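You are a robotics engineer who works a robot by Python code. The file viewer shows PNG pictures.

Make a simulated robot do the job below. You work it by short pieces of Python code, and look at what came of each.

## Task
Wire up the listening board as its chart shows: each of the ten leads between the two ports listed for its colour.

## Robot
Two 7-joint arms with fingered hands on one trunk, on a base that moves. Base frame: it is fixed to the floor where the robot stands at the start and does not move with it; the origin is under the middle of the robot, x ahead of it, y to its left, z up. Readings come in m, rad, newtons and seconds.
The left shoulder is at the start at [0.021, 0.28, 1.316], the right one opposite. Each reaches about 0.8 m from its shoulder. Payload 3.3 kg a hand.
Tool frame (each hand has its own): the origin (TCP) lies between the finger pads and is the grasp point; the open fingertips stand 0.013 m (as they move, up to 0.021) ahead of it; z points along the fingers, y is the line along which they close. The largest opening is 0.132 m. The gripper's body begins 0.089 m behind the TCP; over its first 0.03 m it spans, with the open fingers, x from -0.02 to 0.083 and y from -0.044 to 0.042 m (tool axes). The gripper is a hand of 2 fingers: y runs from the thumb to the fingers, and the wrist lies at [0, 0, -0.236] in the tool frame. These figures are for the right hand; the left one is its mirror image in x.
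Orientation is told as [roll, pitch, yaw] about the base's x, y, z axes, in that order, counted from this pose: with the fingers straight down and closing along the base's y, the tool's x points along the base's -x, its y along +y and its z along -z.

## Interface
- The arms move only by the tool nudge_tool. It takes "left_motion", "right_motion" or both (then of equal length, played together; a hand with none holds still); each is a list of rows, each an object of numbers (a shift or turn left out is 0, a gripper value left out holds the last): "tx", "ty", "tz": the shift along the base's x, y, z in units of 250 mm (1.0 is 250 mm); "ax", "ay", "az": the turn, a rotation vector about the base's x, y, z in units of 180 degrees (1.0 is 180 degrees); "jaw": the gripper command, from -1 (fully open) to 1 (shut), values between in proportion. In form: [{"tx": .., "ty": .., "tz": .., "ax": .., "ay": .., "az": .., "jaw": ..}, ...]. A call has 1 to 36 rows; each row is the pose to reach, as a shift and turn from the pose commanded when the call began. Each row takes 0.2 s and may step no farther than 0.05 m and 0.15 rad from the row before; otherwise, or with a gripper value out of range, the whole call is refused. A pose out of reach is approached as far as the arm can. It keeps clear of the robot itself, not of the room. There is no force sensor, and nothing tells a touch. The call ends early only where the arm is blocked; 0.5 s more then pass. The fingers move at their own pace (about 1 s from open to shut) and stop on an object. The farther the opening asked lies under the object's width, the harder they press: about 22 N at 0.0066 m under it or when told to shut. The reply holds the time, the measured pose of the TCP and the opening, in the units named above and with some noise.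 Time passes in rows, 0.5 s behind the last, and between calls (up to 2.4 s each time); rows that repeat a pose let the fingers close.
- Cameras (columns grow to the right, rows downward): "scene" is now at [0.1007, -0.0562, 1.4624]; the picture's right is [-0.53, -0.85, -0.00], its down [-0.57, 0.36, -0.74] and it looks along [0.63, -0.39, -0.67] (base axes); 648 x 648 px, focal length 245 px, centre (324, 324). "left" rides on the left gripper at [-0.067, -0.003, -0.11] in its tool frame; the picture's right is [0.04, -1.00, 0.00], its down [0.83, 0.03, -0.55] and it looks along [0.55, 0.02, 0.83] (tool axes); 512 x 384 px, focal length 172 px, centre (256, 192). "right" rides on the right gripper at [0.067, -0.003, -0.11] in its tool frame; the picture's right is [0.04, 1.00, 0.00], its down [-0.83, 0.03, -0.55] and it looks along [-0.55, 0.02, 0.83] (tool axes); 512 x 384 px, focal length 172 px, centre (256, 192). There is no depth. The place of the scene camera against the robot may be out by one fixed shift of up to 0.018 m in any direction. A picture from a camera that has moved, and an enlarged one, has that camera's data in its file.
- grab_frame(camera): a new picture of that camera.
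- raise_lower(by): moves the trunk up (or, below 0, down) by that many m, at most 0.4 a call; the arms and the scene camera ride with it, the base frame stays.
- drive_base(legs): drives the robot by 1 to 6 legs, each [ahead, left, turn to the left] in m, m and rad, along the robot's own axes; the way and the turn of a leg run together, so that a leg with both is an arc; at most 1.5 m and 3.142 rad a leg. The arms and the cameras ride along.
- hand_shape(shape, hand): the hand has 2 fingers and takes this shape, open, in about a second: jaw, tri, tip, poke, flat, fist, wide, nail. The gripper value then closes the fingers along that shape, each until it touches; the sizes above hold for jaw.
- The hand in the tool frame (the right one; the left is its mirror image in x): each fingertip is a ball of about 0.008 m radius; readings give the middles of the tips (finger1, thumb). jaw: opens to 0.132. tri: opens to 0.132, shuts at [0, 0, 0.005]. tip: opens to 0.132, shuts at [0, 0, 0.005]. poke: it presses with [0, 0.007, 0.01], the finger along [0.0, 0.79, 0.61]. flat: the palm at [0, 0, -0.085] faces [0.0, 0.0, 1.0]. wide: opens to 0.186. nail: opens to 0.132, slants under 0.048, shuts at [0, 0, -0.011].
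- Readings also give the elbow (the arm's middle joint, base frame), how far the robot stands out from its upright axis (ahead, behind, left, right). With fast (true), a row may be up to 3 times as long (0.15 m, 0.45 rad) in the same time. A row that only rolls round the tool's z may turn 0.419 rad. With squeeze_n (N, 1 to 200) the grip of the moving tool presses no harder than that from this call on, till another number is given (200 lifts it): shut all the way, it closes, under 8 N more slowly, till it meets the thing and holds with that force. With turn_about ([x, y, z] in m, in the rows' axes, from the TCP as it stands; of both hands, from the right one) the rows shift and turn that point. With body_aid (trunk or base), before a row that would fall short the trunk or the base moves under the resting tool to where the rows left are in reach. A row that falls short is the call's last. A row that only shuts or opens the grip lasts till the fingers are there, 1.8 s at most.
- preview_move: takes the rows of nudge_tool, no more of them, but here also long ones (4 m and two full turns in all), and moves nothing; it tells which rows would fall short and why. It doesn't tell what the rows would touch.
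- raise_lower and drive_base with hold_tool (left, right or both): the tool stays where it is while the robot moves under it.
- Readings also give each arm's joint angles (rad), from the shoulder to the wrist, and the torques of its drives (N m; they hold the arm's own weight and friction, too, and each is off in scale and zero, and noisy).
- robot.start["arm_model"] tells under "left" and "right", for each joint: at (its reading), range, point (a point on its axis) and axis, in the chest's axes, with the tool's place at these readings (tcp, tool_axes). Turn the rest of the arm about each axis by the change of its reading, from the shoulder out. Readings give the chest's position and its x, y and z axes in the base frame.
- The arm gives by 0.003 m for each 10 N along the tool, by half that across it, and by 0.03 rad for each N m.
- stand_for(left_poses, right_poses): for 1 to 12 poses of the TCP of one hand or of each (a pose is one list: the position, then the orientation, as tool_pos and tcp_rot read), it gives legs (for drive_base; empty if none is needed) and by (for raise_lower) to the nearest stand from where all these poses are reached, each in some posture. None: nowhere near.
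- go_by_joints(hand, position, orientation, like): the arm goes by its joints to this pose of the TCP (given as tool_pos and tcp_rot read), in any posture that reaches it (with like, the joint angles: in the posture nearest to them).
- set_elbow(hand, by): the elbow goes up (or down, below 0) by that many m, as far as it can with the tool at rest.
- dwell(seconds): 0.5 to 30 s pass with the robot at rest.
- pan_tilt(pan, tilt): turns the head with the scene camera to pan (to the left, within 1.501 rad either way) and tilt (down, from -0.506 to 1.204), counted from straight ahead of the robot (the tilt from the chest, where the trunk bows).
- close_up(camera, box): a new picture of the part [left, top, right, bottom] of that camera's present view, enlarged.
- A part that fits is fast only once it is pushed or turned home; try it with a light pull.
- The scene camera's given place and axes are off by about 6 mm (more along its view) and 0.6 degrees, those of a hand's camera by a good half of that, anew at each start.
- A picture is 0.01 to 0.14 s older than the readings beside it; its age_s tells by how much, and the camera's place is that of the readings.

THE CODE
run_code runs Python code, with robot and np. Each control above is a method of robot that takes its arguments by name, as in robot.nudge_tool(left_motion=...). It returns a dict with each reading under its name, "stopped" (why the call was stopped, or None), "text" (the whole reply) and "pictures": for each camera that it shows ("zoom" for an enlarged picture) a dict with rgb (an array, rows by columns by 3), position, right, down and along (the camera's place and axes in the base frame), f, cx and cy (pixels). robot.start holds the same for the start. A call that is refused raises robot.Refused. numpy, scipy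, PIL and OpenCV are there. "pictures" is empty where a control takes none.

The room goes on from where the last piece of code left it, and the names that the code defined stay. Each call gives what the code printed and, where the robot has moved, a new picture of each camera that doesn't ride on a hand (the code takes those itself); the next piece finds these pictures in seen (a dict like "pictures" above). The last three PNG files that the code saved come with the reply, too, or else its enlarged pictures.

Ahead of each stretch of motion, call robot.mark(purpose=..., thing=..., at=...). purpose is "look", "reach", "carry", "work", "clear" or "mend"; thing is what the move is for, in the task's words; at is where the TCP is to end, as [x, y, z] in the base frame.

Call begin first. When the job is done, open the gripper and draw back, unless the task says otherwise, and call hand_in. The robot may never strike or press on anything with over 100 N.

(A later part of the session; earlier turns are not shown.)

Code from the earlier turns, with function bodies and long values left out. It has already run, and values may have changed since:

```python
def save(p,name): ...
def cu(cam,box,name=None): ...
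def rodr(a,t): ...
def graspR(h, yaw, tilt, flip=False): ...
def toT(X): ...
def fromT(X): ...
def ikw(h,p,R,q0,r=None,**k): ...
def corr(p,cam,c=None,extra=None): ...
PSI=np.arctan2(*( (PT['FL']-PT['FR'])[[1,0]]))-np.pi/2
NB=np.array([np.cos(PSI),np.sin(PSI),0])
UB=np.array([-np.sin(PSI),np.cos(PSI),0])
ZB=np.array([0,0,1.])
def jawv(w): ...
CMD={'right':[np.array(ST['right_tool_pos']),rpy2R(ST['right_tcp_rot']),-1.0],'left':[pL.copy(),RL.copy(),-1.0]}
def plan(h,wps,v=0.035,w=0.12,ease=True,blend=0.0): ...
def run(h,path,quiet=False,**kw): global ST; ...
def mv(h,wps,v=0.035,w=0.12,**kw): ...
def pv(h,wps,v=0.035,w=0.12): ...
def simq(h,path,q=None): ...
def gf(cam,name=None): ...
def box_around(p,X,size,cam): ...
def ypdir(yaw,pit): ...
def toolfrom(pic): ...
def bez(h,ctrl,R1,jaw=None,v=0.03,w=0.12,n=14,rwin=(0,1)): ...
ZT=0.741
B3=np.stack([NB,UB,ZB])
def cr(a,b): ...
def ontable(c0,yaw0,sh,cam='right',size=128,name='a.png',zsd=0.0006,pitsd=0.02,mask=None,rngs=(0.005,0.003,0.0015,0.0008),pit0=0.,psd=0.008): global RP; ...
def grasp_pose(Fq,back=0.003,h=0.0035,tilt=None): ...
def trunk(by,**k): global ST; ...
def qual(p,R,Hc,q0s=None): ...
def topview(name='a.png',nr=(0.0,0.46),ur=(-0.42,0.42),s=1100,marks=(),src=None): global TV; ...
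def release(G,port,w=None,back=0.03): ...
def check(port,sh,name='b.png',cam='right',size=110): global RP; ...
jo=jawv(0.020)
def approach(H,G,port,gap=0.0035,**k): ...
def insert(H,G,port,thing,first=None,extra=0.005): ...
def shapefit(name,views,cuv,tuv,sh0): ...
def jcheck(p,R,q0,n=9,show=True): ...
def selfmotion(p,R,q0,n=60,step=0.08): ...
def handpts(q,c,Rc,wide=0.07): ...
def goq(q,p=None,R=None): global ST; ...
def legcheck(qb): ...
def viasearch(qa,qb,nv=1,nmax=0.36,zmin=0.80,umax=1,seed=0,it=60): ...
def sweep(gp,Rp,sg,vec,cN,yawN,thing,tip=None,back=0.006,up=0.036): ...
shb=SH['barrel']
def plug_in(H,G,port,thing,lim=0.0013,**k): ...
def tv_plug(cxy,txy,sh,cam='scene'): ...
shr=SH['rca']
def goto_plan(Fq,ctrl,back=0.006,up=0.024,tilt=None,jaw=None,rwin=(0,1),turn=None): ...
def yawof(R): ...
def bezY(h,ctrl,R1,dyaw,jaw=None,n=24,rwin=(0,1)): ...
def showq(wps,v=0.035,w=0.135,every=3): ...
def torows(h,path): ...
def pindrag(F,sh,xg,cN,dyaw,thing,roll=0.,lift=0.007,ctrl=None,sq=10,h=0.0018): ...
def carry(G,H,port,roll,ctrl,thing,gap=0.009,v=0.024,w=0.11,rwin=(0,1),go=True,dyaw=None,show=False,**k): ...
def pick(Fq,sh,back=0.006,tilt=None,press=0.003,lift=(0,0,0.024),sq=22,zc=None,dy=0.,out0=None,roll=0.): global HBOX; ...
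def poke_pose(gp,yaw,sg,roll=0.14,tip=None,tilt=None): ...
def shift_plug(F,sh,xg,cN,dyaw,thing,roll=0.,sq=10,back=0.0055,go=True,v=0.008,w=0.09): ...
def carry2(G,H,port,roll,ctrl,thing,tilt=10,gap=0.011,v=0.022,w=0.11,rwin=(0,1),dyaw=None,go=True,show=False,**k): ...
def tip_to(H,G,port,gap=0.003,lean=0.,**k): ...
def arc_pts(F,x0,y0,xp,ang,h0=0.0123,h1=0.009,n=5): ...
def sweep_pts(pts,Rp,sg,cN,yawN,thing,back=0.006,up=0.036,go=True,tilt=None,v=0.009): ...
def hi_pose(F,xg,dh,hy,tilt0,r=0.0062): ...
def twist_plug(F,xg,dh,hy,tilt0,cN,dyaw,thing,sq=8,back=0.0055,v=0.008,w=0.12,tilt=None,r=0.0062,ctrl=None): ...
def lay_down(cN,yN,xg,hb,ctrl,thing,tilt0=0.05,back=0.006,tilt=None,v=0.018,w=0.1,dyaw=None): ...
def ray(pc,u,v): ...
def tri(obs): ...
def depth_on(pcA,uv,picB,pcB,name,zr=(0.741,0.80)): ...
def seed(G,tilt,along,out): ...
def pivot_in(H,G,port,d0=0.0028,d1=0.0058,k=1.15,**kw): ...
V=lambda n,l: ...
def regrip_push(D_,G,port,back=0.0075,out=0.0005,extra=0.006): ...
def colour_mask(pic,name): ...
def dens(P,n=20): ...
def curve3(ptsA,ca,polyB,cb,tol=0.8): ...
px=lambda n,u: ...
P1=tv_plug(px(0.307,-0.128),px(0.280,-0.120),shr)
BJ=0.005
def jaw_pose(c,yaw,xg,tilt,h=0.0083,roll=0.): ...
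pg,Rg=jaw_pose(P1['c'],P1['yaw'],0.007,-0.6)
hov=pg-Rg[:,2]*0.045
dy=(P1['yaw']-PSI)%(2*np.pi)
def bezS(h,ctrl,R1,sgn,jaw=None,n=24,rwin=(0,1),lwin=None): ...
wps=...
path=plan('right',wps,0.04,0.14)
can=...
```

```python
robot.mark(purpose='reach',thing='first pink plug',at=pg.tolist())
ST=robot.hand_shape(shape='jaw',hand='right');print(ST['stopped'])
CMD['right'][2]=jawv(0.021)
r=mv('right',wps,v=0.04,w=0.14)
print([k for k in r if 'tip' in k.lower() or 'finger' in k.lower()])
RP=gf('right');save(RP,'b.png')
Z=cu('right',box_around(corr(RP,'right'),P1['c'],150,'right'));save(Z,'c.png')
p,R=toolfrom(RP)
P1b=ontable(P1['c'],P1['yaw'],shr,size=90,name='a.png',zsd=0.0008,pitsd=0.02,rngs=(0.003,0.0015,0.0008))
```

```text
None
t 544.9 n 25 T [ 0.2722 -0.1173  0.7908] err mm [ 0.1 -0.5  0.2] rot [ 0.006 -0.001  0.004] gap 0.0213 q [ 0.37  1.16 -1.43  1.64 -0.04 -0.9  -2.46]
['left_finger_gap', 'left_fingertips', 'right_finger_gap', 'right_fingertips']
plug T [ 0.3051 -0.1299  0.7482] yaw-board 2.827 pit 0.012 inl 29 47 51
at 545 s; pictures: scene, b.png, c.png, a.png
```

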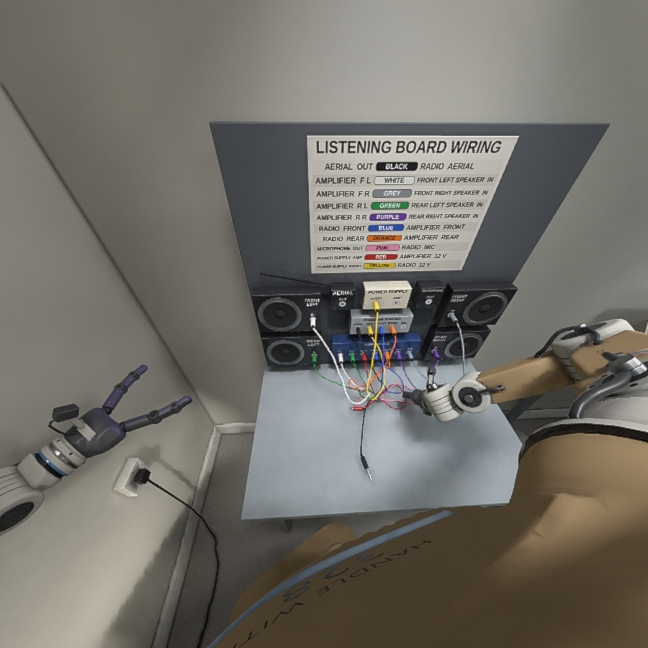

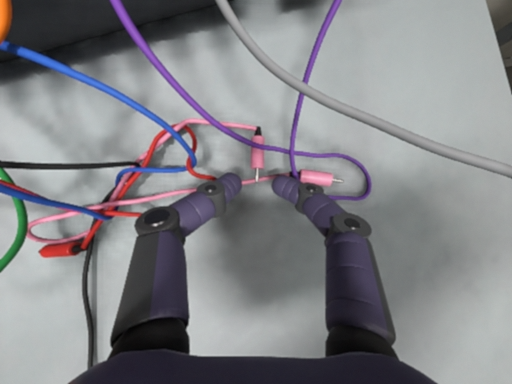

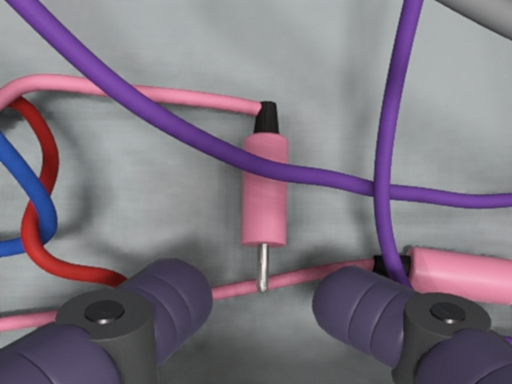

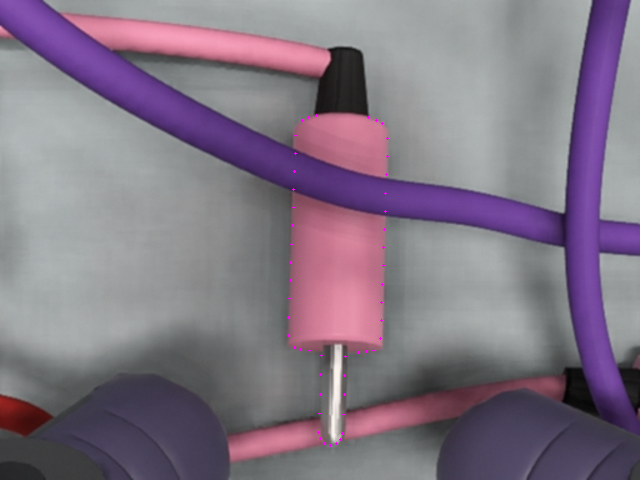

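```python
pg,Rg=jaw_pose(P1b['c'],P1b['yaw'],0.0065,-0.6,h=0.0072)
err=toolfrom(RP)[0]-CMD['right'][0];print(np.round(B3@err*1000,1));pd=pg-err;j=CMD['right'][2]
path=plan('right',[(pd-Rg[:,2]*0.022+Rg[:,1]*0.0,Rg,j,0.012),(pd-Rg[:,2]*0.007,Rg,j,0.009),(pd,Rg,j,0.0045)])+[(pd,Rg,1.0),(pd,Rg,1.0)]
r=run('right',path,squeeze_n=12)
print([np.round(toT(x),4) for x in r['right_fingertips']])
save(cu('right',[184,120,328,228]),'c.png');save(gf('right'),'b.png')
```

```text
[-0.3 -1.6 -0.8]
t 548.1 n 9 T [ 0.2973 -0.1259  0.7551] err mm [ 0.4 -0.8  2. ] rot [ 0.001 -0.004 -0.003] gap 0.0064 q [ 0.39  1.04 -1.43  1.38 -0.04 -0.76 -2.48]
[array([-0.4229,  0.1969,  0.0045]), array([-0.4144,  0.1778,  0.0047])]
at 548 s; pictures: scene, c.png, b.png
```

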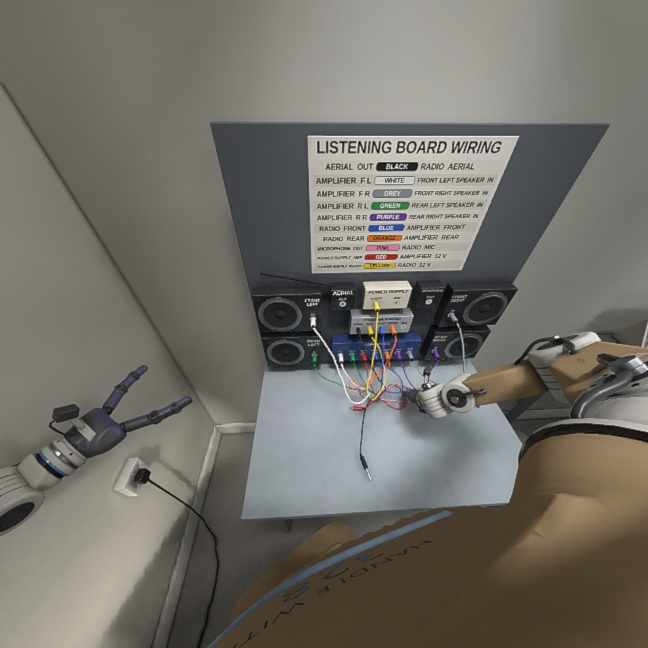

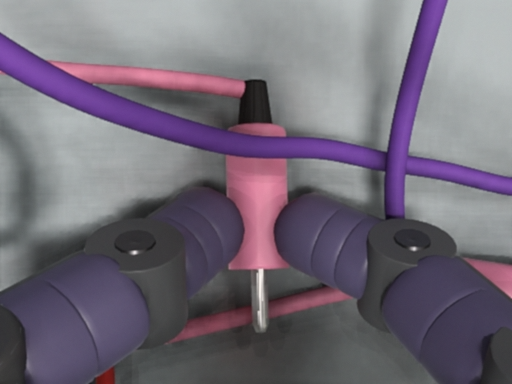

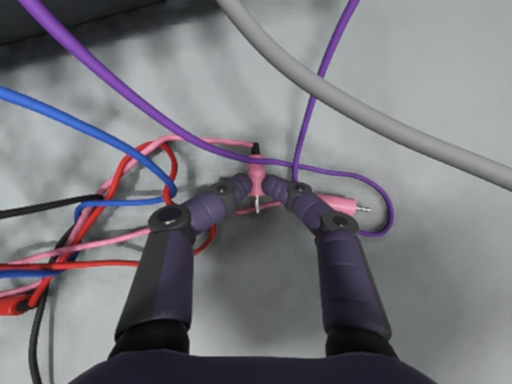

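```python
d=ypdir(P1b['yaw'],0);p0,R0,_=CMD['right']
robot.mark(purpose='work',thing='first pink plug: draw it out from under the purple lead',at=(p0+d*0.15).tolist())
r=mv('right',[(p0+d*0.008+ZB*0.001,R0,1.0),(p0+d*0.05+ZB*0.001,R0,1.0)],v=0.008)
save(cu('right',[164,110,368,263]),'c.png');save(gf('right'),'b.png')
```

```text
t 550.3 n 8 T [ 0.25   -0.1113  0.7554] err mm [ 0.1 -2.   1.3] rot [-0.001  0.001 -0.004] gap 0.0064 q [ 0.33  1.06 -1.5   1.54  0.09 -0.91 -2.5 ]
at 550 s; pictures: scene, c.png, b.png
```

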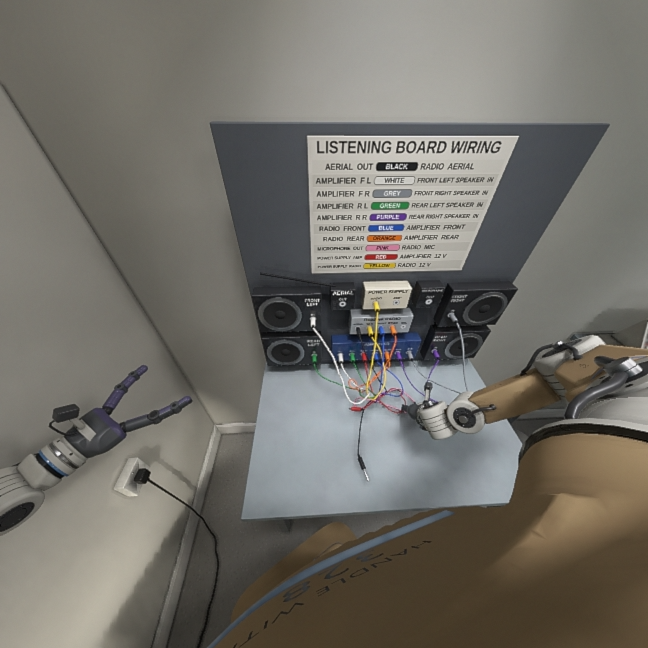

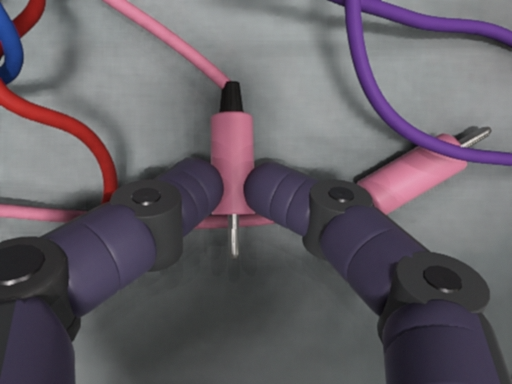

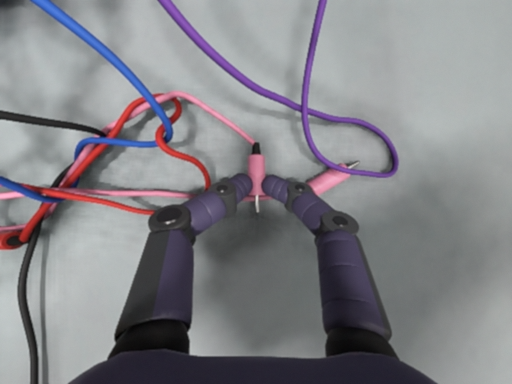

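```python
for cT,yw in [((0.185,-0.115),2.83),((0.185,-0.115),2.5),((0.175,-0.10),2.3)]:
    F=dict(c=fromT((*cT,0.7473)),yaw=yw+PSI);p,R=grasp_pose(F,back=0.007,h=0.0016,tilt=np.radians(13))
    q,e=ikw('right',p,R,np.array(ST['right_joint angles']),it=60,mid=0.03);print(cT,yw,np.round(q,2),round(e,4))
topview('a.png',nr=(0.05,0.42),ur=(-0.28,0.2),s=2200)
```

```text
(0.185, -0.115) 2.83 [ 0.74  0.96 -1.68  0.97 -0.79  0.21 -2.29] 0.0
(0.185, -0.115) 2.5 [ 0.62  1.01 -1.5   0.99 -0.77  0.2  -2.05] 0.0
(0.175, -0.1) 2.3 [ 0.49  1.05 -1.33  1.11 -0.76  0.11 -1.85] 0.0
at 550 s; pictures: a.png
```

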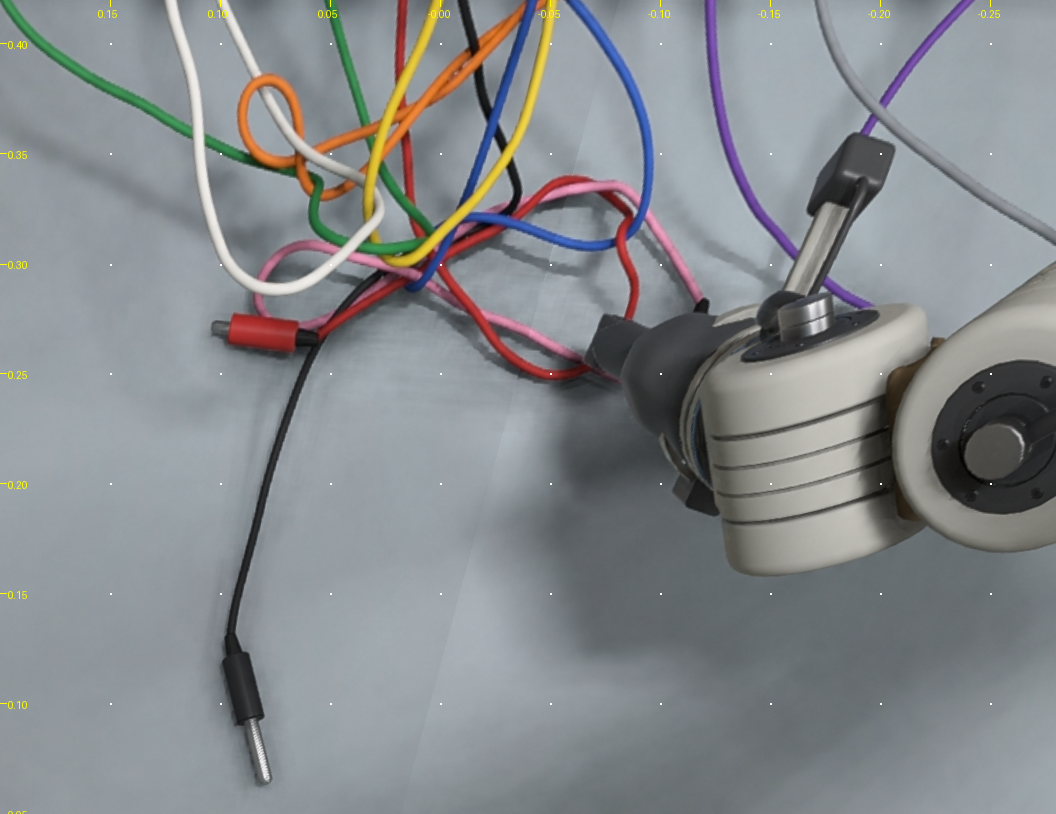

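```python
p0,R0,_=CMD['right']
r=mv('right',[(p0-NB*0.072+UB*0.004,R0,1.0)],v=0.009)
save(cu('right',[164,110,368,263]),'c.png');save(gf('right'),'b.png');topview('a.png',nr=(0.05,0.42),ur=(-0.28,0.2),s=2200)
```

```text
t 552.7 n 10 T [ 0.1785 -0.1062  0.7563] err mm [ 0.8 -1.5  2.2] rot [-0.001  0.001 -0.006] gap 0.0065 q [ 0.27  1.04 -1.69  1.69  0.47 -1.05 -2.66]
at 553 s; pictures: scene, c.png, b.png, a.png
```

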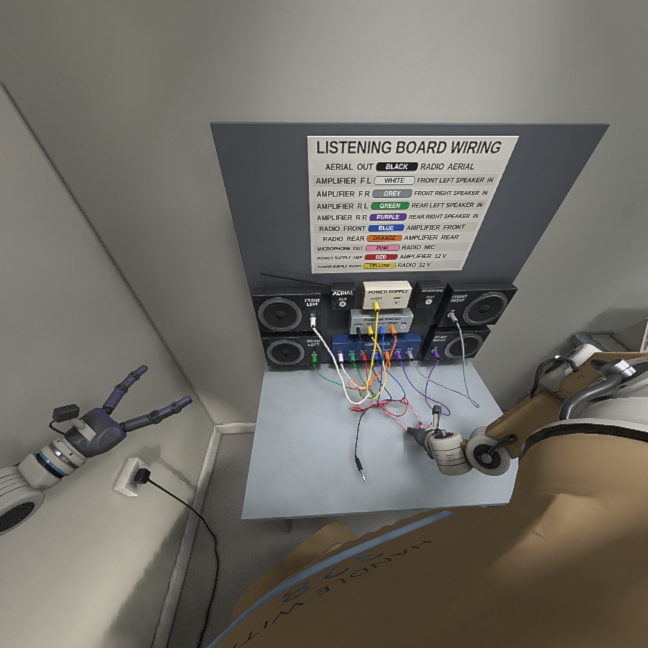

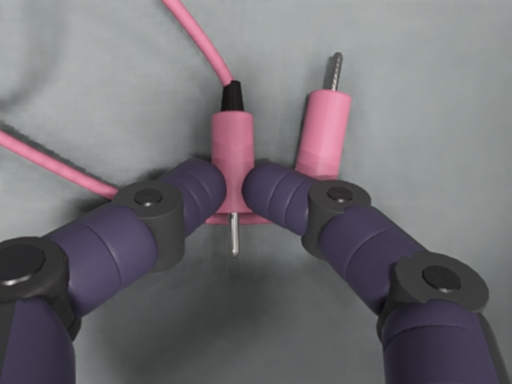

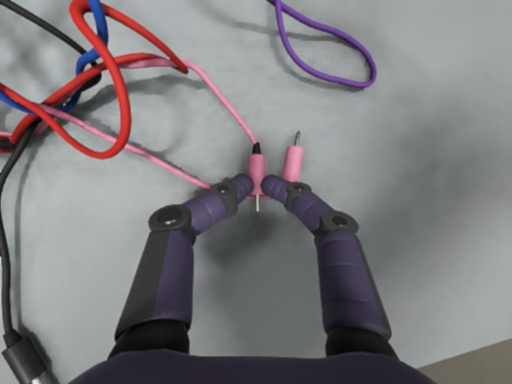

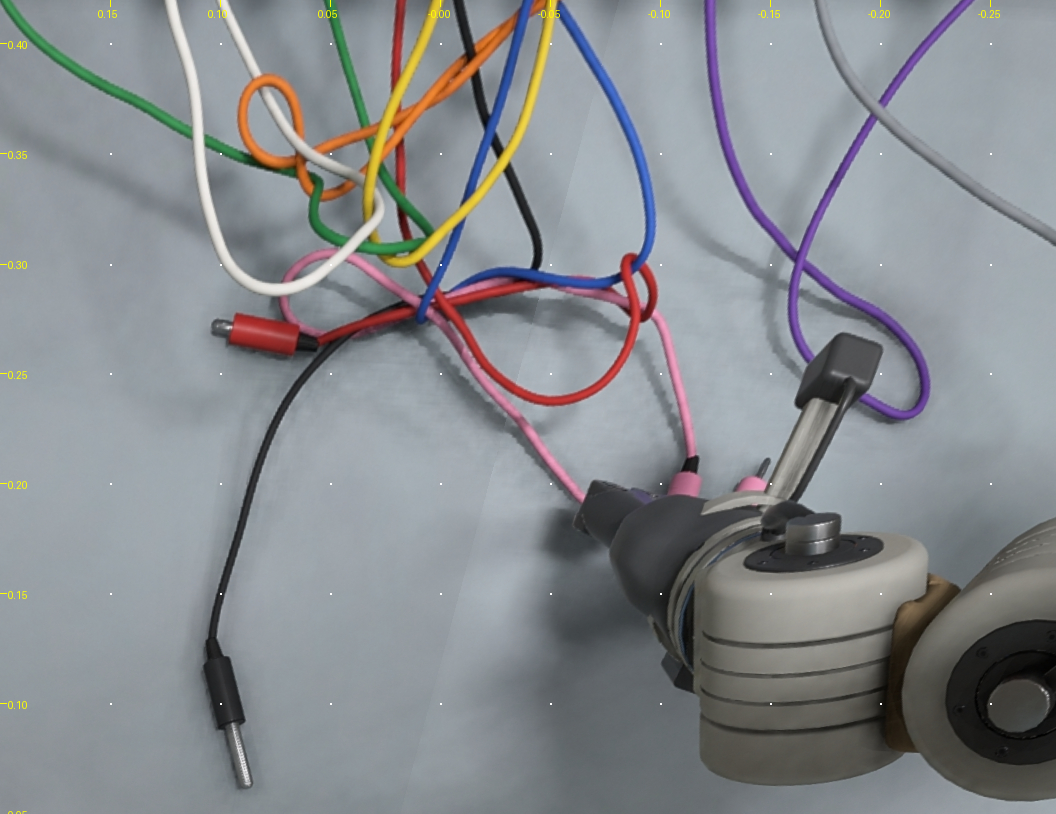

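```python
p0,R0,_=CMD['right'];b0=p0+R0[:,2]*BJ;jj=jawv(0.019);d=ypdir(P1b['yaw'],0)
W=[]
for s,tl in [(0.02,-0.55),(0.045,-0.42),(0.068,-0.3)]:
    R=graspR('right',P1b['yaw'],tl);W.append((b0+d*min(s,0.025)+(-NB*0.99+UB*0.12)*max(0,s-0.025)+ZB*0.0003-R[:,2]*BJ,R,jj))
path=[(p0,R0,jj),(p0,R0,jj)];sv=list(CMD['right']);CMD['right']=[p0,R0,jj];path+=plan('right',W,0.009,0.06)
P1c=dict(c=fromT((0.188,-0.110,0.7473)),yaw=P1b['yaw']);tcp,R2=grasp_pose(P1c,back=0.007,h=0.0015,tilt=np.radians(13));up=tcp-R2[:,2]*0.05
CMD['right']=list(path[-1]);pe=path[-1][0];path+=plan('right',bez('right',[pe+NB*0.006+ZB*0.025,up-NB*0.02,up],R2,jaw=jj),0.016,0.11);CMD['right']=sv
print(len(path),robot.preview_move(right_motion=torows('right',path))['text'].split('\n')[0])
for q,e in simq('right',path)[::3]:print(np.round(q,2),round(e,4))
robot.mark(purpose='work',thing='second pink plug: sweep it clear of the first',at=pe.tolist())
r=run('right',path)
save(gf('right'),'b.png');topview('a.png',nr=(0.05,0.42),ur=(-0.28,0.2),s=2200)
```

```text
19 every row is in reach
[ 0.3   1.03 -1.72  1.67  0.44 -1.04 -2.62] 0.0
[ 0.35  1.04 -1.79  1.71  0.4  -1.06 -2.55] 0.0
[ 0.34  1.1  -1.73  1.78  0.18 -1.01 -2.42] 0.0
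[ 0.31  1.15 -1.61  1.83 -0.07 -0.92 -2.28] 0.0
[ 0.35  1.23 -1.44  1.83 -0.45 -0.69 -2.12] 0.0
[ 0.48  1.23 -1.32  1.59 -0.77 -0.29 -2.14] 0.0
[ 0.71  1.08 -1.4   1.11 -1.02  0.08 -2.35] 0.0
t 557.8 n 19 T [ 0.2031 -0.1149  0.7843] err mm [ 0.2 -0.  -2. ] rot [ 0.004 -0.     0.003] gap 0.0179 q [ 0.65  1.09 -1.31  1.14 -1.04  0.04 -2.37]
at 558 s; pictures: scene, b.png, a.png
```

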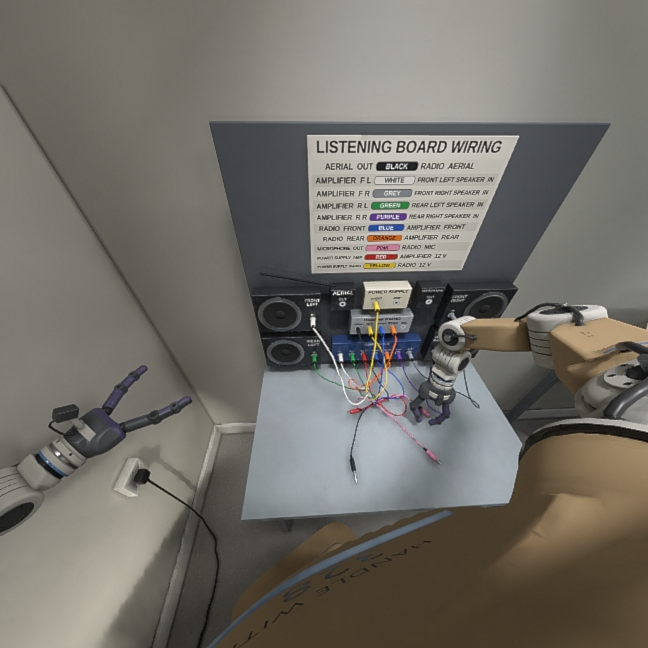

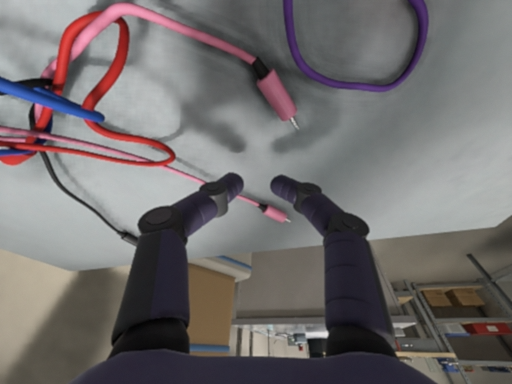

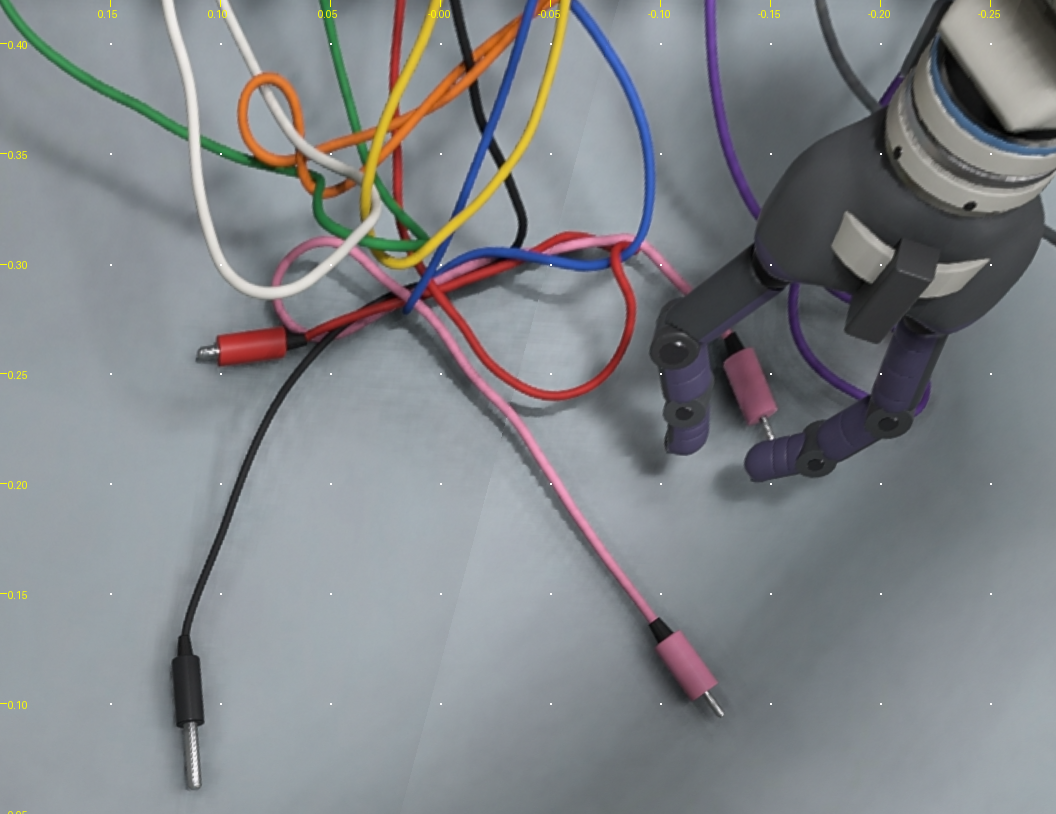

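```python
rd=tv_plug((252,347),(197,353),shb)
for hy in (0.0,0.25):
  for tl in (0.5,0.6):
    p,R=jaw_pose(rd['c'],rd['yaw']-np.pi+hy,-0.0065,tl);print(hy,tl)
    for Hc in (1.22,1.25,1.28,1.31):
        q,m=qual(p,R,Hc,q0s=([0.8,0.4,-1.3,1.1,-1.1,-0.6,2.2],[0.2,0.1,-0.2,1.3,-0.7,-1.6,1.0]));print('  ',Hc,np.round(q,2),round(m,2))
Zs=cu('scene',box_around(corr(gf('scene'),'scene'),fromT((0.29,0.0,0.78)),70,'scene'));save(Zs,'a.png')
Zr=cu('right',[0,0,256,192]);save(Zr,'b.png')
```

```text
plug T [0.2618 0.0861 0.7473] yaw-board 1.712 pit -0.010 inl 45 50 51
0.0 0.5
   1.22 [ 0.45  0.19 -0.37  1.3  -0.24 -1.96  0.83] 0.05
   1.25 [ 0.46  0.18 -0.39  1.17 -0.32 -1.85  0.92] 0.16
   1.28 [ 0.5   0.17 -0.43  1.   -0.39 -1.72  1.02] 0.29
   1.31 [ 0.56  0.16 -0.51  0.8  -0.41 -1.56  1.09] 0.45
0.0 0.6
   1.22 [ 0.51  0.19 -0.5   1.19 -0.2  -1.97  0.87] 0.04
   1.25 [ 0.53  0.16 -0.5   1.04 -0.31 -1.86  0.99] 0.15
   1.28 [ 0.74  0.12 -0.58  0.58 -0.91 -1.58  1.57] 0.38
   1.31 [ 0.65  0.09 -0.64  0.6  -0.29 -1.54  1.06] 0.4
0.25 0.5
   1.22 [ 0.37  0.24 -0.42  1.45 -0.29 -1.92  0.69] 0.09
   1.25 [ 0.39  0.24 -0.45  1.33 -0.37 -1.81  0.79] 0.19
   1.28 [ 0.42  0.24 -0.5   1.18 -0.43 -1.7   0.9 ] 0.31
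   1.31 [ 0.48  0.23 -0.59  1.   -0.48 -1.56  1.01] 0.45
0.25 0.6
   1.22 [ 0.43  0.25 -0.55  1.37 -0.28 -1.94  0.77] 0.06
   1.25 [ 0.44  0.24 -0.58  1.24 -0.35 -1.84  0.87] 0.17
   1.28 [ 0.48  0.22 -0.64  1.08 -0.41 -1.72  0.97] 0.29
   1.31 [ 0.69  0.17 -0.84  0.67 -0.91 -1.42  1.53] 0.47
at 558 s; pictures: a.png, b.png
```

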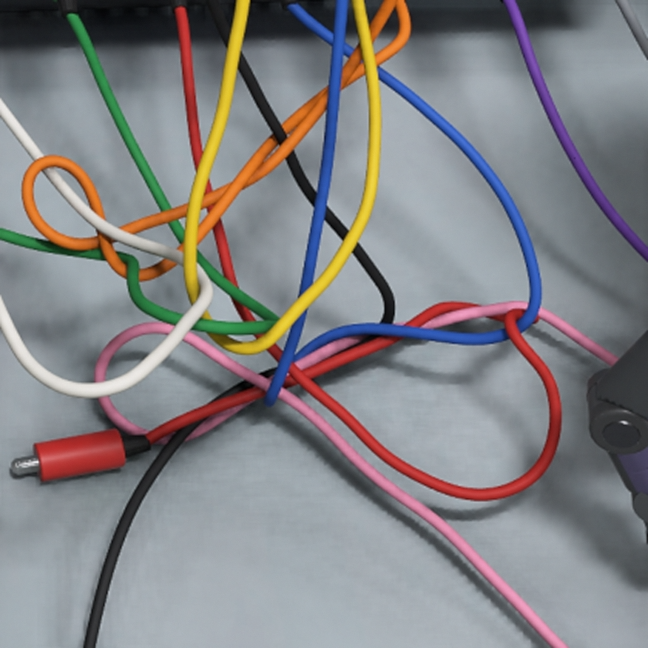

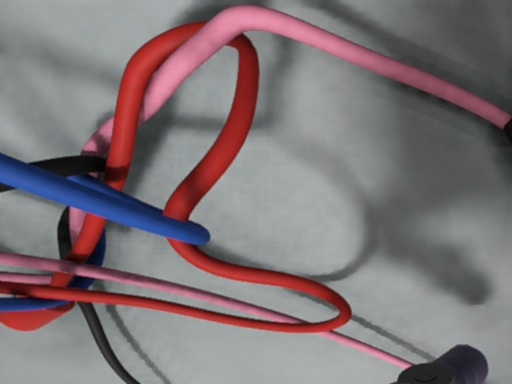

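```python
def poly(P,n=6):
    P=np.array(P);return np.concatenate([np.linspace(a,b,n,endpoint=False) for a,b in zip(P[:-1],P[1:])]+[P[-1:]])
can=np.concatenate([poly([[0.376,0.21,1.01],[0.286,0.146,0.926],[0.231,0.133,0.906],[0.2,0.107,0.906],[0.236,0.066,0.886],[0.26,0.091,0.89]]),poly([[0.376,0.03,1.063],[0.267,0.059,0.9],[0.237,0.048,0.858],[0.276,0.007,0.868],[0.376,0.036,0.967]]),poly([[0.376,0.21,0.845],[0.31,0.14,0.845],[0.251,0.081,0.863],[0.234,0.073,0.874],[0.25,0.035,0.852]]),poly([[0.376,0,0.967],[0.27,0.015,0.775]])])
HS=[((0,0.018,0.005),0.009),((0,-0.018,0.005),0.009),((0,0.03,-0.015),0.012),((0,-0.03,-0.015),0.012),((0,0.052,-0.04),0.014),((0,-0.052,-0.04),0.014),((0,0.043,-0.065),0.014),((0,-0.043,-0.065),0.014),((0,0.02,-0.10),0.026),((0,-0.02,-0.10),0.026),((0,0,-0.13),0.04),((0,0,-0.16),0.04),((0,0,-0.2),0.045),((0,0,-0.236),0.055),((0.045,0,-0.11),0.012),((0.067,0,-0.11),0.02)]
def clr(path,obs,every=1):
    out=[]
    for p,R,j in path[::every]:
        X=np.array([toT(p+R@np.array(l)) for l,_ in HS]);D=np.linalg.norm(X[:,None]-obs[None],axis=2).min(1)-np.array([r for _,r in HS]);out.append('%d(%d)'%(D.min()*1000,D.argmin()))
    print(' '.join(out))
pg,Rg=jaw_pose(rd['c'],rd['yaw'],0.0065,0.);g=pg+Rg[:,2]*BJ;Rg=graspR('right',rd['yaw']-np.pi+0.18,0.6);pg=g-Rg[:,2]*BJ;hov=pg-Rg[:,2]*0.042
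wps=bezS('right',[fromT((0.11,-0.10,0.81)),fromT((0.06,0.08,0.82)),fromT((0.13,0.23,0.82)),fromT((0.22,0.17,0.81)),hov],Rg,-1,jaw=jawv(0.022),rwin=(0.02,0.9),lwin=(0.3,0.9),n=30)
showq(wps+[(pg,Rg,jo)],0.04,0.145,every=3);print(pv('right',wps+[(pg,Rg,jo)],v=0.04,w=0.145).split('\n')[0])
clr(plan('right',wps+[(pg,Rg,jo)],0.04,0.145),can)
```

```text
0 [ 0.187 -0.11   0.79 ] [ 0.64  1.12 -1.32  1.24 -1.02  0.02 -2.23] 0.0000 max n 0.283 min z 0.789
3 [ 0.153 -0.083  0.799] [ 0.57  1.17 -1.28  1.49 -1.   -0.09 -1.65] 0.0000 max n 0.230 min z 0.792
6 [ 0.129 -0.042  0.806] [ 0.55  1.13 -1.24  1.65 -1.05 -0.21 -1.07] 0.0000 max n 0.194 min z 0.793
9 [0.116 0.008 0.811] [ 0.6   1.03 -1.25  1.72 -1.13 -0.3  -0.49] 0.0000 max n 0.184 min z 0.796
12 [0.114 0.056 0.813] [ 0.75  0.83 -1.36  1.72 -1.28 -0.44  0.17] 0.0000 max n 0.175 min z 0.805
15 [0.122 0.098 0.815] [ 0.92  0.61 -1.54  1.61 -1.36 -0.45  0.77] 0.0000 max n 0.166 min z 0.813
18 [0.138 0.132 0.814] [ 1.04  0.4  -1.69  1.41 -1.39 -0.4   1.26] 0.0000 max n 0.176 min z 0.801
21 [0.16  0.153 0.812] [ 1.08  0.21 -1.76  1.14 -1.42 -0.37  1.63] 0.0000 max n 0.193 min z 0.791
24 [0.185 0.161 0.809] [ 1.07  0.04 -1.78  0.78 -1.44 -0.38  1.88] 0.0000 max n 0.221 min z 0.788
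27 [0.211 0.156 0.804] [ 0.99 -0.16 -1.57  0.21 -1.34 -0.62  1.86] 0.0000 max n 0.268 min z 0.791
30 [0.244 0.13  0.793] [ 0.86 -0.03 -1.    0.3  -1.   -1.24  1.72] 0.0000 max n 0.310 min z 0.793
32 [0.26  0.095 0.753] [ 0.73  0.05 -0.89  0.35 -0.54 -1.26  1.26] 0.0000 max n 0.327 min z 0.753
right hand would fall short: row 30, 31, 32, 33 (row 30: the arm would meet the robot's body; short by 0.01 m and 0.175 rad; another posture of the arm reaches the last pose; with body_aid the robot looks for a place from which the rows are in reach)
88(7) 88(5) 88(5) 87(5) 84(5) 80(5) 76(5) 73(5) 70(5) 66(5) 62(5) 59(10) 48(10) 40(10) 35(9) 31(9) 29(9) 30(9) 33(9) 37(7) 39(7) 42(7) 45(7) 48(7) 51(7) 53(9) 52(9) 51(9) 48(10) 44(10) 27(4) 11(10) 12(11)
at 558 s; pictures: scene
```

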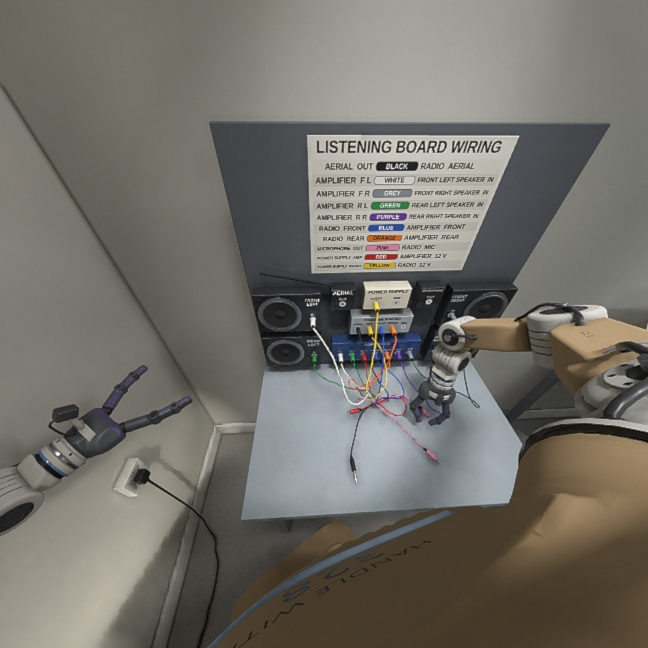

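```python
for dz in (0.04,0.07):
  for hy,tl in ((0.2,0.6),(0.35,0.6),(0.35,0.52)):
    Rg=graspR('right',rd['yaw']-np.pi+hy,tl);pg=g-Rg[:,2]*BJ;hov=pg-Rg[:,2]*0.04
    wps=bezS('right',[fromT((0.11,-0.10,0.80)),fromT((0.06,0.08,0.81)),fromT((0.13,0.20,0.81)),fromT((0.21,0.16,0.80)),hov],Rg,-1,jaw=jawv(0.022),rwin=(0.02,0.9),lwin=(0.35,0.95),n=30)+[(pg,Rg,jo)]
    w2=[(p+ZB*dz,R,j) for p,R,j in wps];print(dz,hy,tl,pv('right',w2,v=0.04,w=0.145).split('\n')[0][:150])
    S=simq('right',plan('right',w2,0.04,0.145));print('   ',np.round(S[-7][0],2),np.round(S[-3][0],2),np.round(S[-1][0],2))
    if dz==0.04:clr(plan('right',wps,0.04,0.145)[12:],can)
```

```text
0.04 0.2 0.6 every row is in reach
    [ 1.21  0.12 -1.94  1.04 -1.44 -0.23  2.28] [ 1.11 -0.09 -2.02  0.5  -1.44 -0.26  2.5 ] [ 0.96 -0.06 -1.48  0.14 -1.18 -0.76  1.95]
47(10) 37(10) 31(10) 27(10) 26(10) 26(9) 26(9) 28(9) 31(9) 35(9) 38(9) 40(9) 41(9) 40(10) 38(10) 35(10) 32(10) 26(10) 11(10) 11(11)
0.04 0.35 0.6 every row is in reach
    [ 1.2   0.16 -1.92  1.17 -1.44 -0.33  2.23] [ 1.15  0.01 -2.04  0.82 -1.44 -0.35  2.59] [ 1.    0.05 -1.85  0.56 -1.31 -0.56  2.27]
43(10) 36(10) 31(10) 29(10) 27(9) 27(9) 29(9) 31(9) 34(9) 37(9) 39(9) 41(9) 41(9) 40(10) 37(10) 33(10) 25(10) 8(10) 8(11)
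0.04 0.35 0.52 every row is in reach
    [ 1.18  0.24 -1.84  1.23 -1.43 -0.37  2.19] [ 1.15  0.13 -1.91  0.96 -1.44 -0.43  2.57] [ 1.02  0.17 -1.77  0.74 -1.31 -0.58  2.28]
44(10) 36(10) 31(10) 28(10) 26(9) 25(9) 26(9) 28(9) 30(9) 32(9) 34(9) 35(9) 35(9) 32(10) 28(10) 24(10) 13(10) -3(10) -4(11)
0.07 0.2 0.6 every row is in reach
    [ 1.32  0.14 -2.03  1.2  -1.44 -0.13  2.4 ] [ 1.27 -0.04 -2.21  0.84 -1.44 -0.07  2.74] [ 1.11  0.01 -2.03  0.55 -1.39 -0.28  2.47]
0.07 0.35 0.6 every row is in reach
    [ 1.32  0.17 -2.02  1.32 -1.44 -0.22  2.35] [ 1.29  0.03 -2.18  1.04 -1.44 -0.2   2.75] [ 1.13  0.1  -2.01  0.82 -1.4  -0.42  2.5 ]
0.07 0.35 0.52 every row is in reach
    [ 1.31  0.25 -1.94  1.38 -1.43 -0.26  2.31] [ 1.29  0.14 -2.06  1.15 -1.44 -0.28  2.72] [ 1.14  0.21 -1.93  0.95 -1.37 -0.44  2.49]
at 558 s; pictures: scene
```

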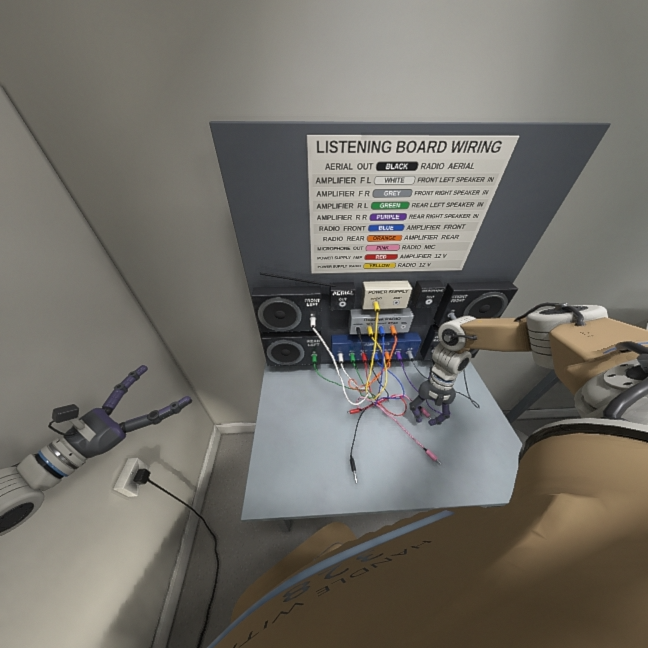

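```python
dz=0.06;hy,tl=0.28,0.58
Rg=graspR('right',rd['yaw']-np.pi+hy,tl);pg=g-Rg[:,2]*BJ;hov=pg-Rg[:,2]*0.04
wps=bezS('right',[fromT((0.11,-0.10,0.80)),fromT((0.06,0.08,0.81)),fromT((0.13,0.20,0.81)),fromT((0.21,0.16,0.80)),hov],Rg,-1,jaw=jawv(0.024),rwin=(0.02,0.9),lwin=(0.35,0.95),n=30)
drag=[]
for cT,yw,t_ in [((0.22,0.14),-0.95,0.5),((0.17,0.19),-0.8,0.35),((0.11,0.24),-0.75,0.2)]:
    R=graspR('right',PSI+yw,t_);drag.append((fromT((*cT,ZT+0.008))-R[:,2]*BJ,R,1.0))
rows=[(p+ZB*dz,R,j) for p,R,j in wps+[(pg,Rg,jo)]+drag]
print(robot.preview_move(right_motion=torows('right',rows))['text'])
for q,e in simq('right',plan('right',rows,0.04,0.145))[-12::2]:print(np.round(q,2),round(e,4))
```

```text
every row is in reach
right fingertips at the last pose, as now bent (base frame): [[0.524, -0.147, 0.809], [0.492, -0.162, 0.808]]
[ 1.28  0.16 -1.98  1.22 -1.44 -0.22  2.36] 0.0
[ 1.28  0.09 -2.05  1.09 -1.44 -0.21  2.59] 0.0
[ 1.23  0.03 -2.11  0.88 -1.44 -0.23  2.66] 0.0
[ 1.09  0.1  -1.91  0.86 -1.4  -0.49  2.49] 0.0
[ 1.06  0.13 -1.78  1.14 -1.44 -0.62  2.49] 0.0
[ 1.01  0.09 -1.68  1.24 -1.43 -0.64  2.48] 0.0
at 558 s; pictures: scene
```

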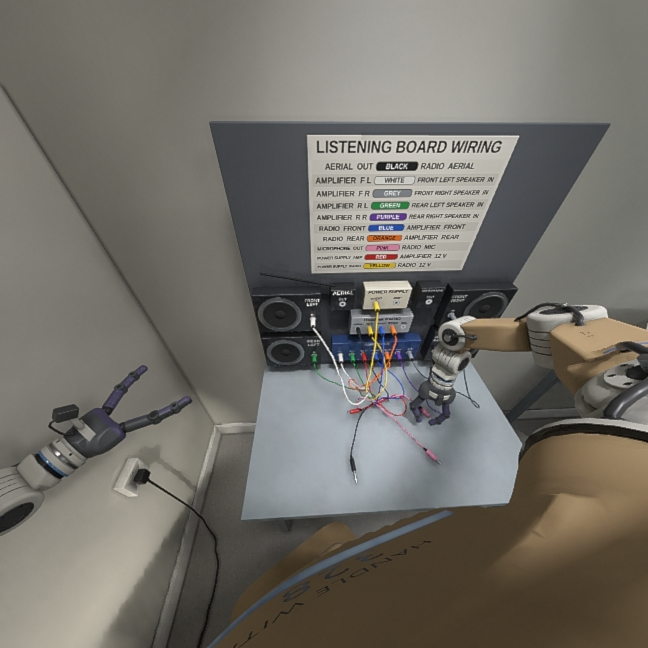

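```python
robot.mark(purpose='reach',thing='second red plug',at=pg.tolist())
trunk(-0.06,hold_tool='right')
wps=bezS('right',[fromT((0.11,-0.10,0.80)),fromT((0.06,0.08,0.81)),fromT((0.13,0.20,0.81)),fromT((0.21,0.16,0.80)),hov],Rg,-1,jaw=jawv(0.024),rwin=(0.02,0.9),lwin=(0.35,0.95),n=30)
txt=pv('right',wps+[(pg,Rg,jo)],v=0.04,w=0.145).split('\n')[0];print(txt)
if 'every row' in txt:
    r=mv('right',wps,v=0.04,w=0.145)
    RP=gf('right');save(RP,'b.png');save(cu('right',box_around(corr(RP,'right'),rd['c'],150,'right')),'c.png')
    rd1=ontable(rd['c'],rd['yaw'],shb,size=90,name='a.png',zsd=0.0008,pitsd=0.02,rngs=(0.003,0.0015,0.0008))
```

```text
trunk [0.1807, -0.0461, 1.2775] err [-0.3 -0.6  0.2] t 559.3
every row is in reach
t 566.1 n 31 T [0.2509 0.115  0.7874] err mm [-0.2 -0.   0.5] rot [ 0.    -0.004  0.002] gap 0.0232 q [ 1.27  0.04 -2.2   0.96 -1.4  -0.17  2.72]
plug T [0.2609 0.0891 0.7492] yaw-board 1.697 pit -0.036 inl 47 51 51
at 566 s; pictures: scene, b.png, c.png, a.png
```

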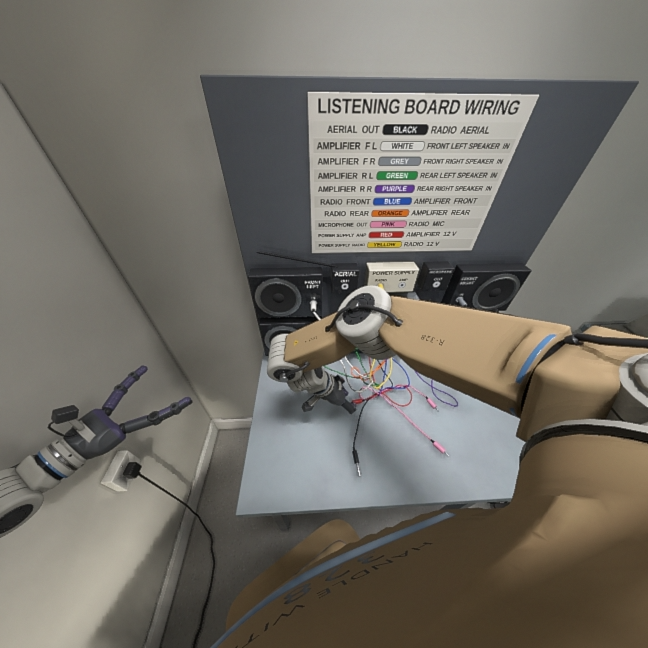

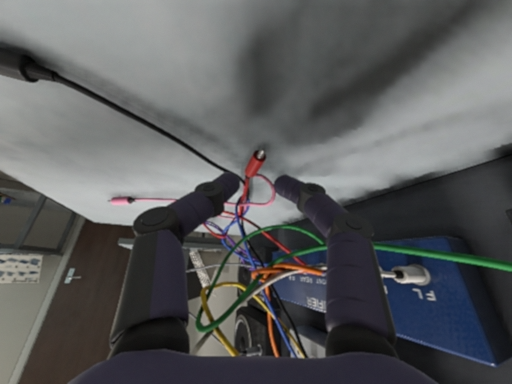

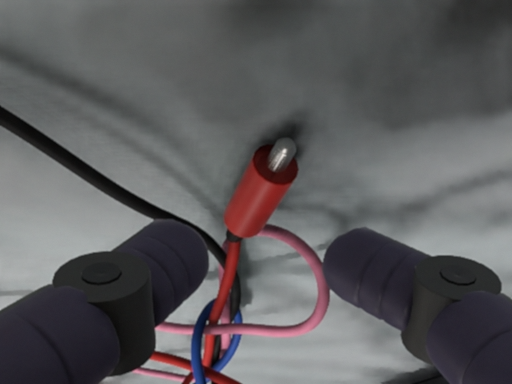

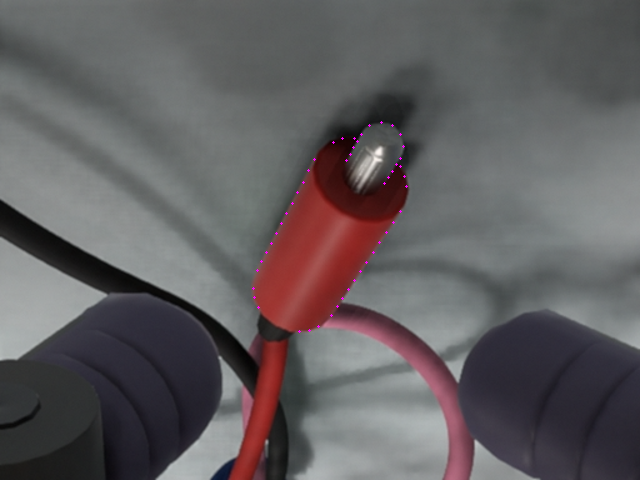

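```python
cc=(rd['c']+rd1['c'])/2;g=cc+ypdir(rd1['yaw'],0)*0.005;g[2]=ZT+0.008;pg=g-Rg[:,2]*BJ
err=toolfrom(RP)[0]-CMD['right'][0];print(np.round(B3@err*1000,1));pd=pg-err;j=CMD['right'][2]
path=plan('right',[(pd-Rg[:,2]*0.02,Rg,j,0.012),(pd-Rg[:,2]*0.007,Rg,j,0.009),(pd,Rg,j,0.0045)])+[(pd,Rg,1.0),(pd,Rg,1.0)]
r=run('right',path,squeeze_n=12)
save(cu('right',[184,130,328,238]),'c.png');save(gf('right'),'b.png');print(r['right_joint torques'])
```

```text
[-0.2  0.8  0.3]
t 568.3 n 8 T [0.2566 0.0944 0.7553] err mm [-2.9  1.3  2.4] rot [-0.005  0.008  0.   ] gap 0.0057 q [ 1.17  0.05 -2.18  0.78 -1.33 -0.22  2.58]
[11.55, 0.25, 2.18, -1.05, 1.83, -0.64, 0.23]
at 569 s; pictures: scene, c.png, b.png
```

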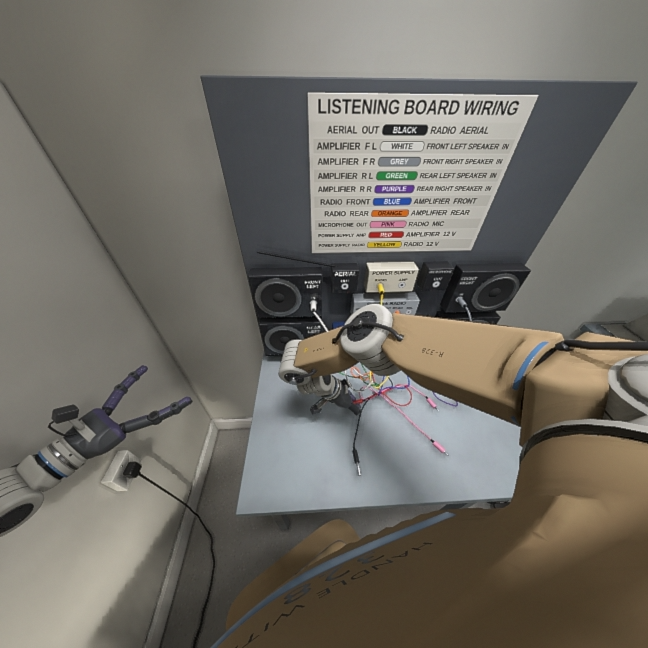

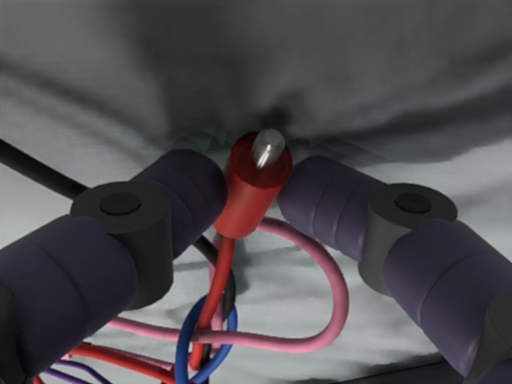

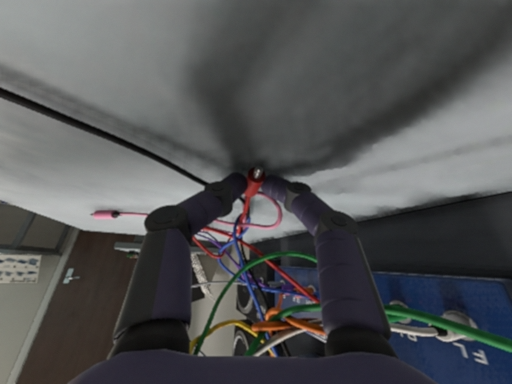

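```python
p0,R0,_=CMD['right'];d=ypdir(PSI+2.1,0);b0=p0+R0[:,2]*BJ+ZB*0.0015
robot.mark(purpose='work',thing='second red plug: draw it out of the weave',at=fromT((0.13,0.23,0.755)).tolist())
R1=graspR('right',PSI-1.05,0.5)
r=mv('right',[(p0+d*0.006+ZB*0.0012,R0,1.0),(b0+d*0.065-R1[:,2]*BJ,R1,1.0)],v=0.009);print(r['right_joint torques'])
save(cu('right',[164,140,368,293]),'c.png');save(gf('right'),'b.png');topview('a.png',nr=(0.05,0.42),ur=(-0.2,0.28),s=2000)
```

```text
t 570.9 n 9 T [0.2268 0.1501 0.7543] err mm [-0.5  0.1 -0.3] rot [-0.007  0.001 -0.003] gap 0.0065 q [ 1.18 -0.   -2.12  0.89 -1.34 -0.27  2.62]
[10.42, -2.16, 3.24, -0.15, 0.67, 0.34, 0.01]
at 571 s; pictures: scene, c.png, b.png, a.png
```

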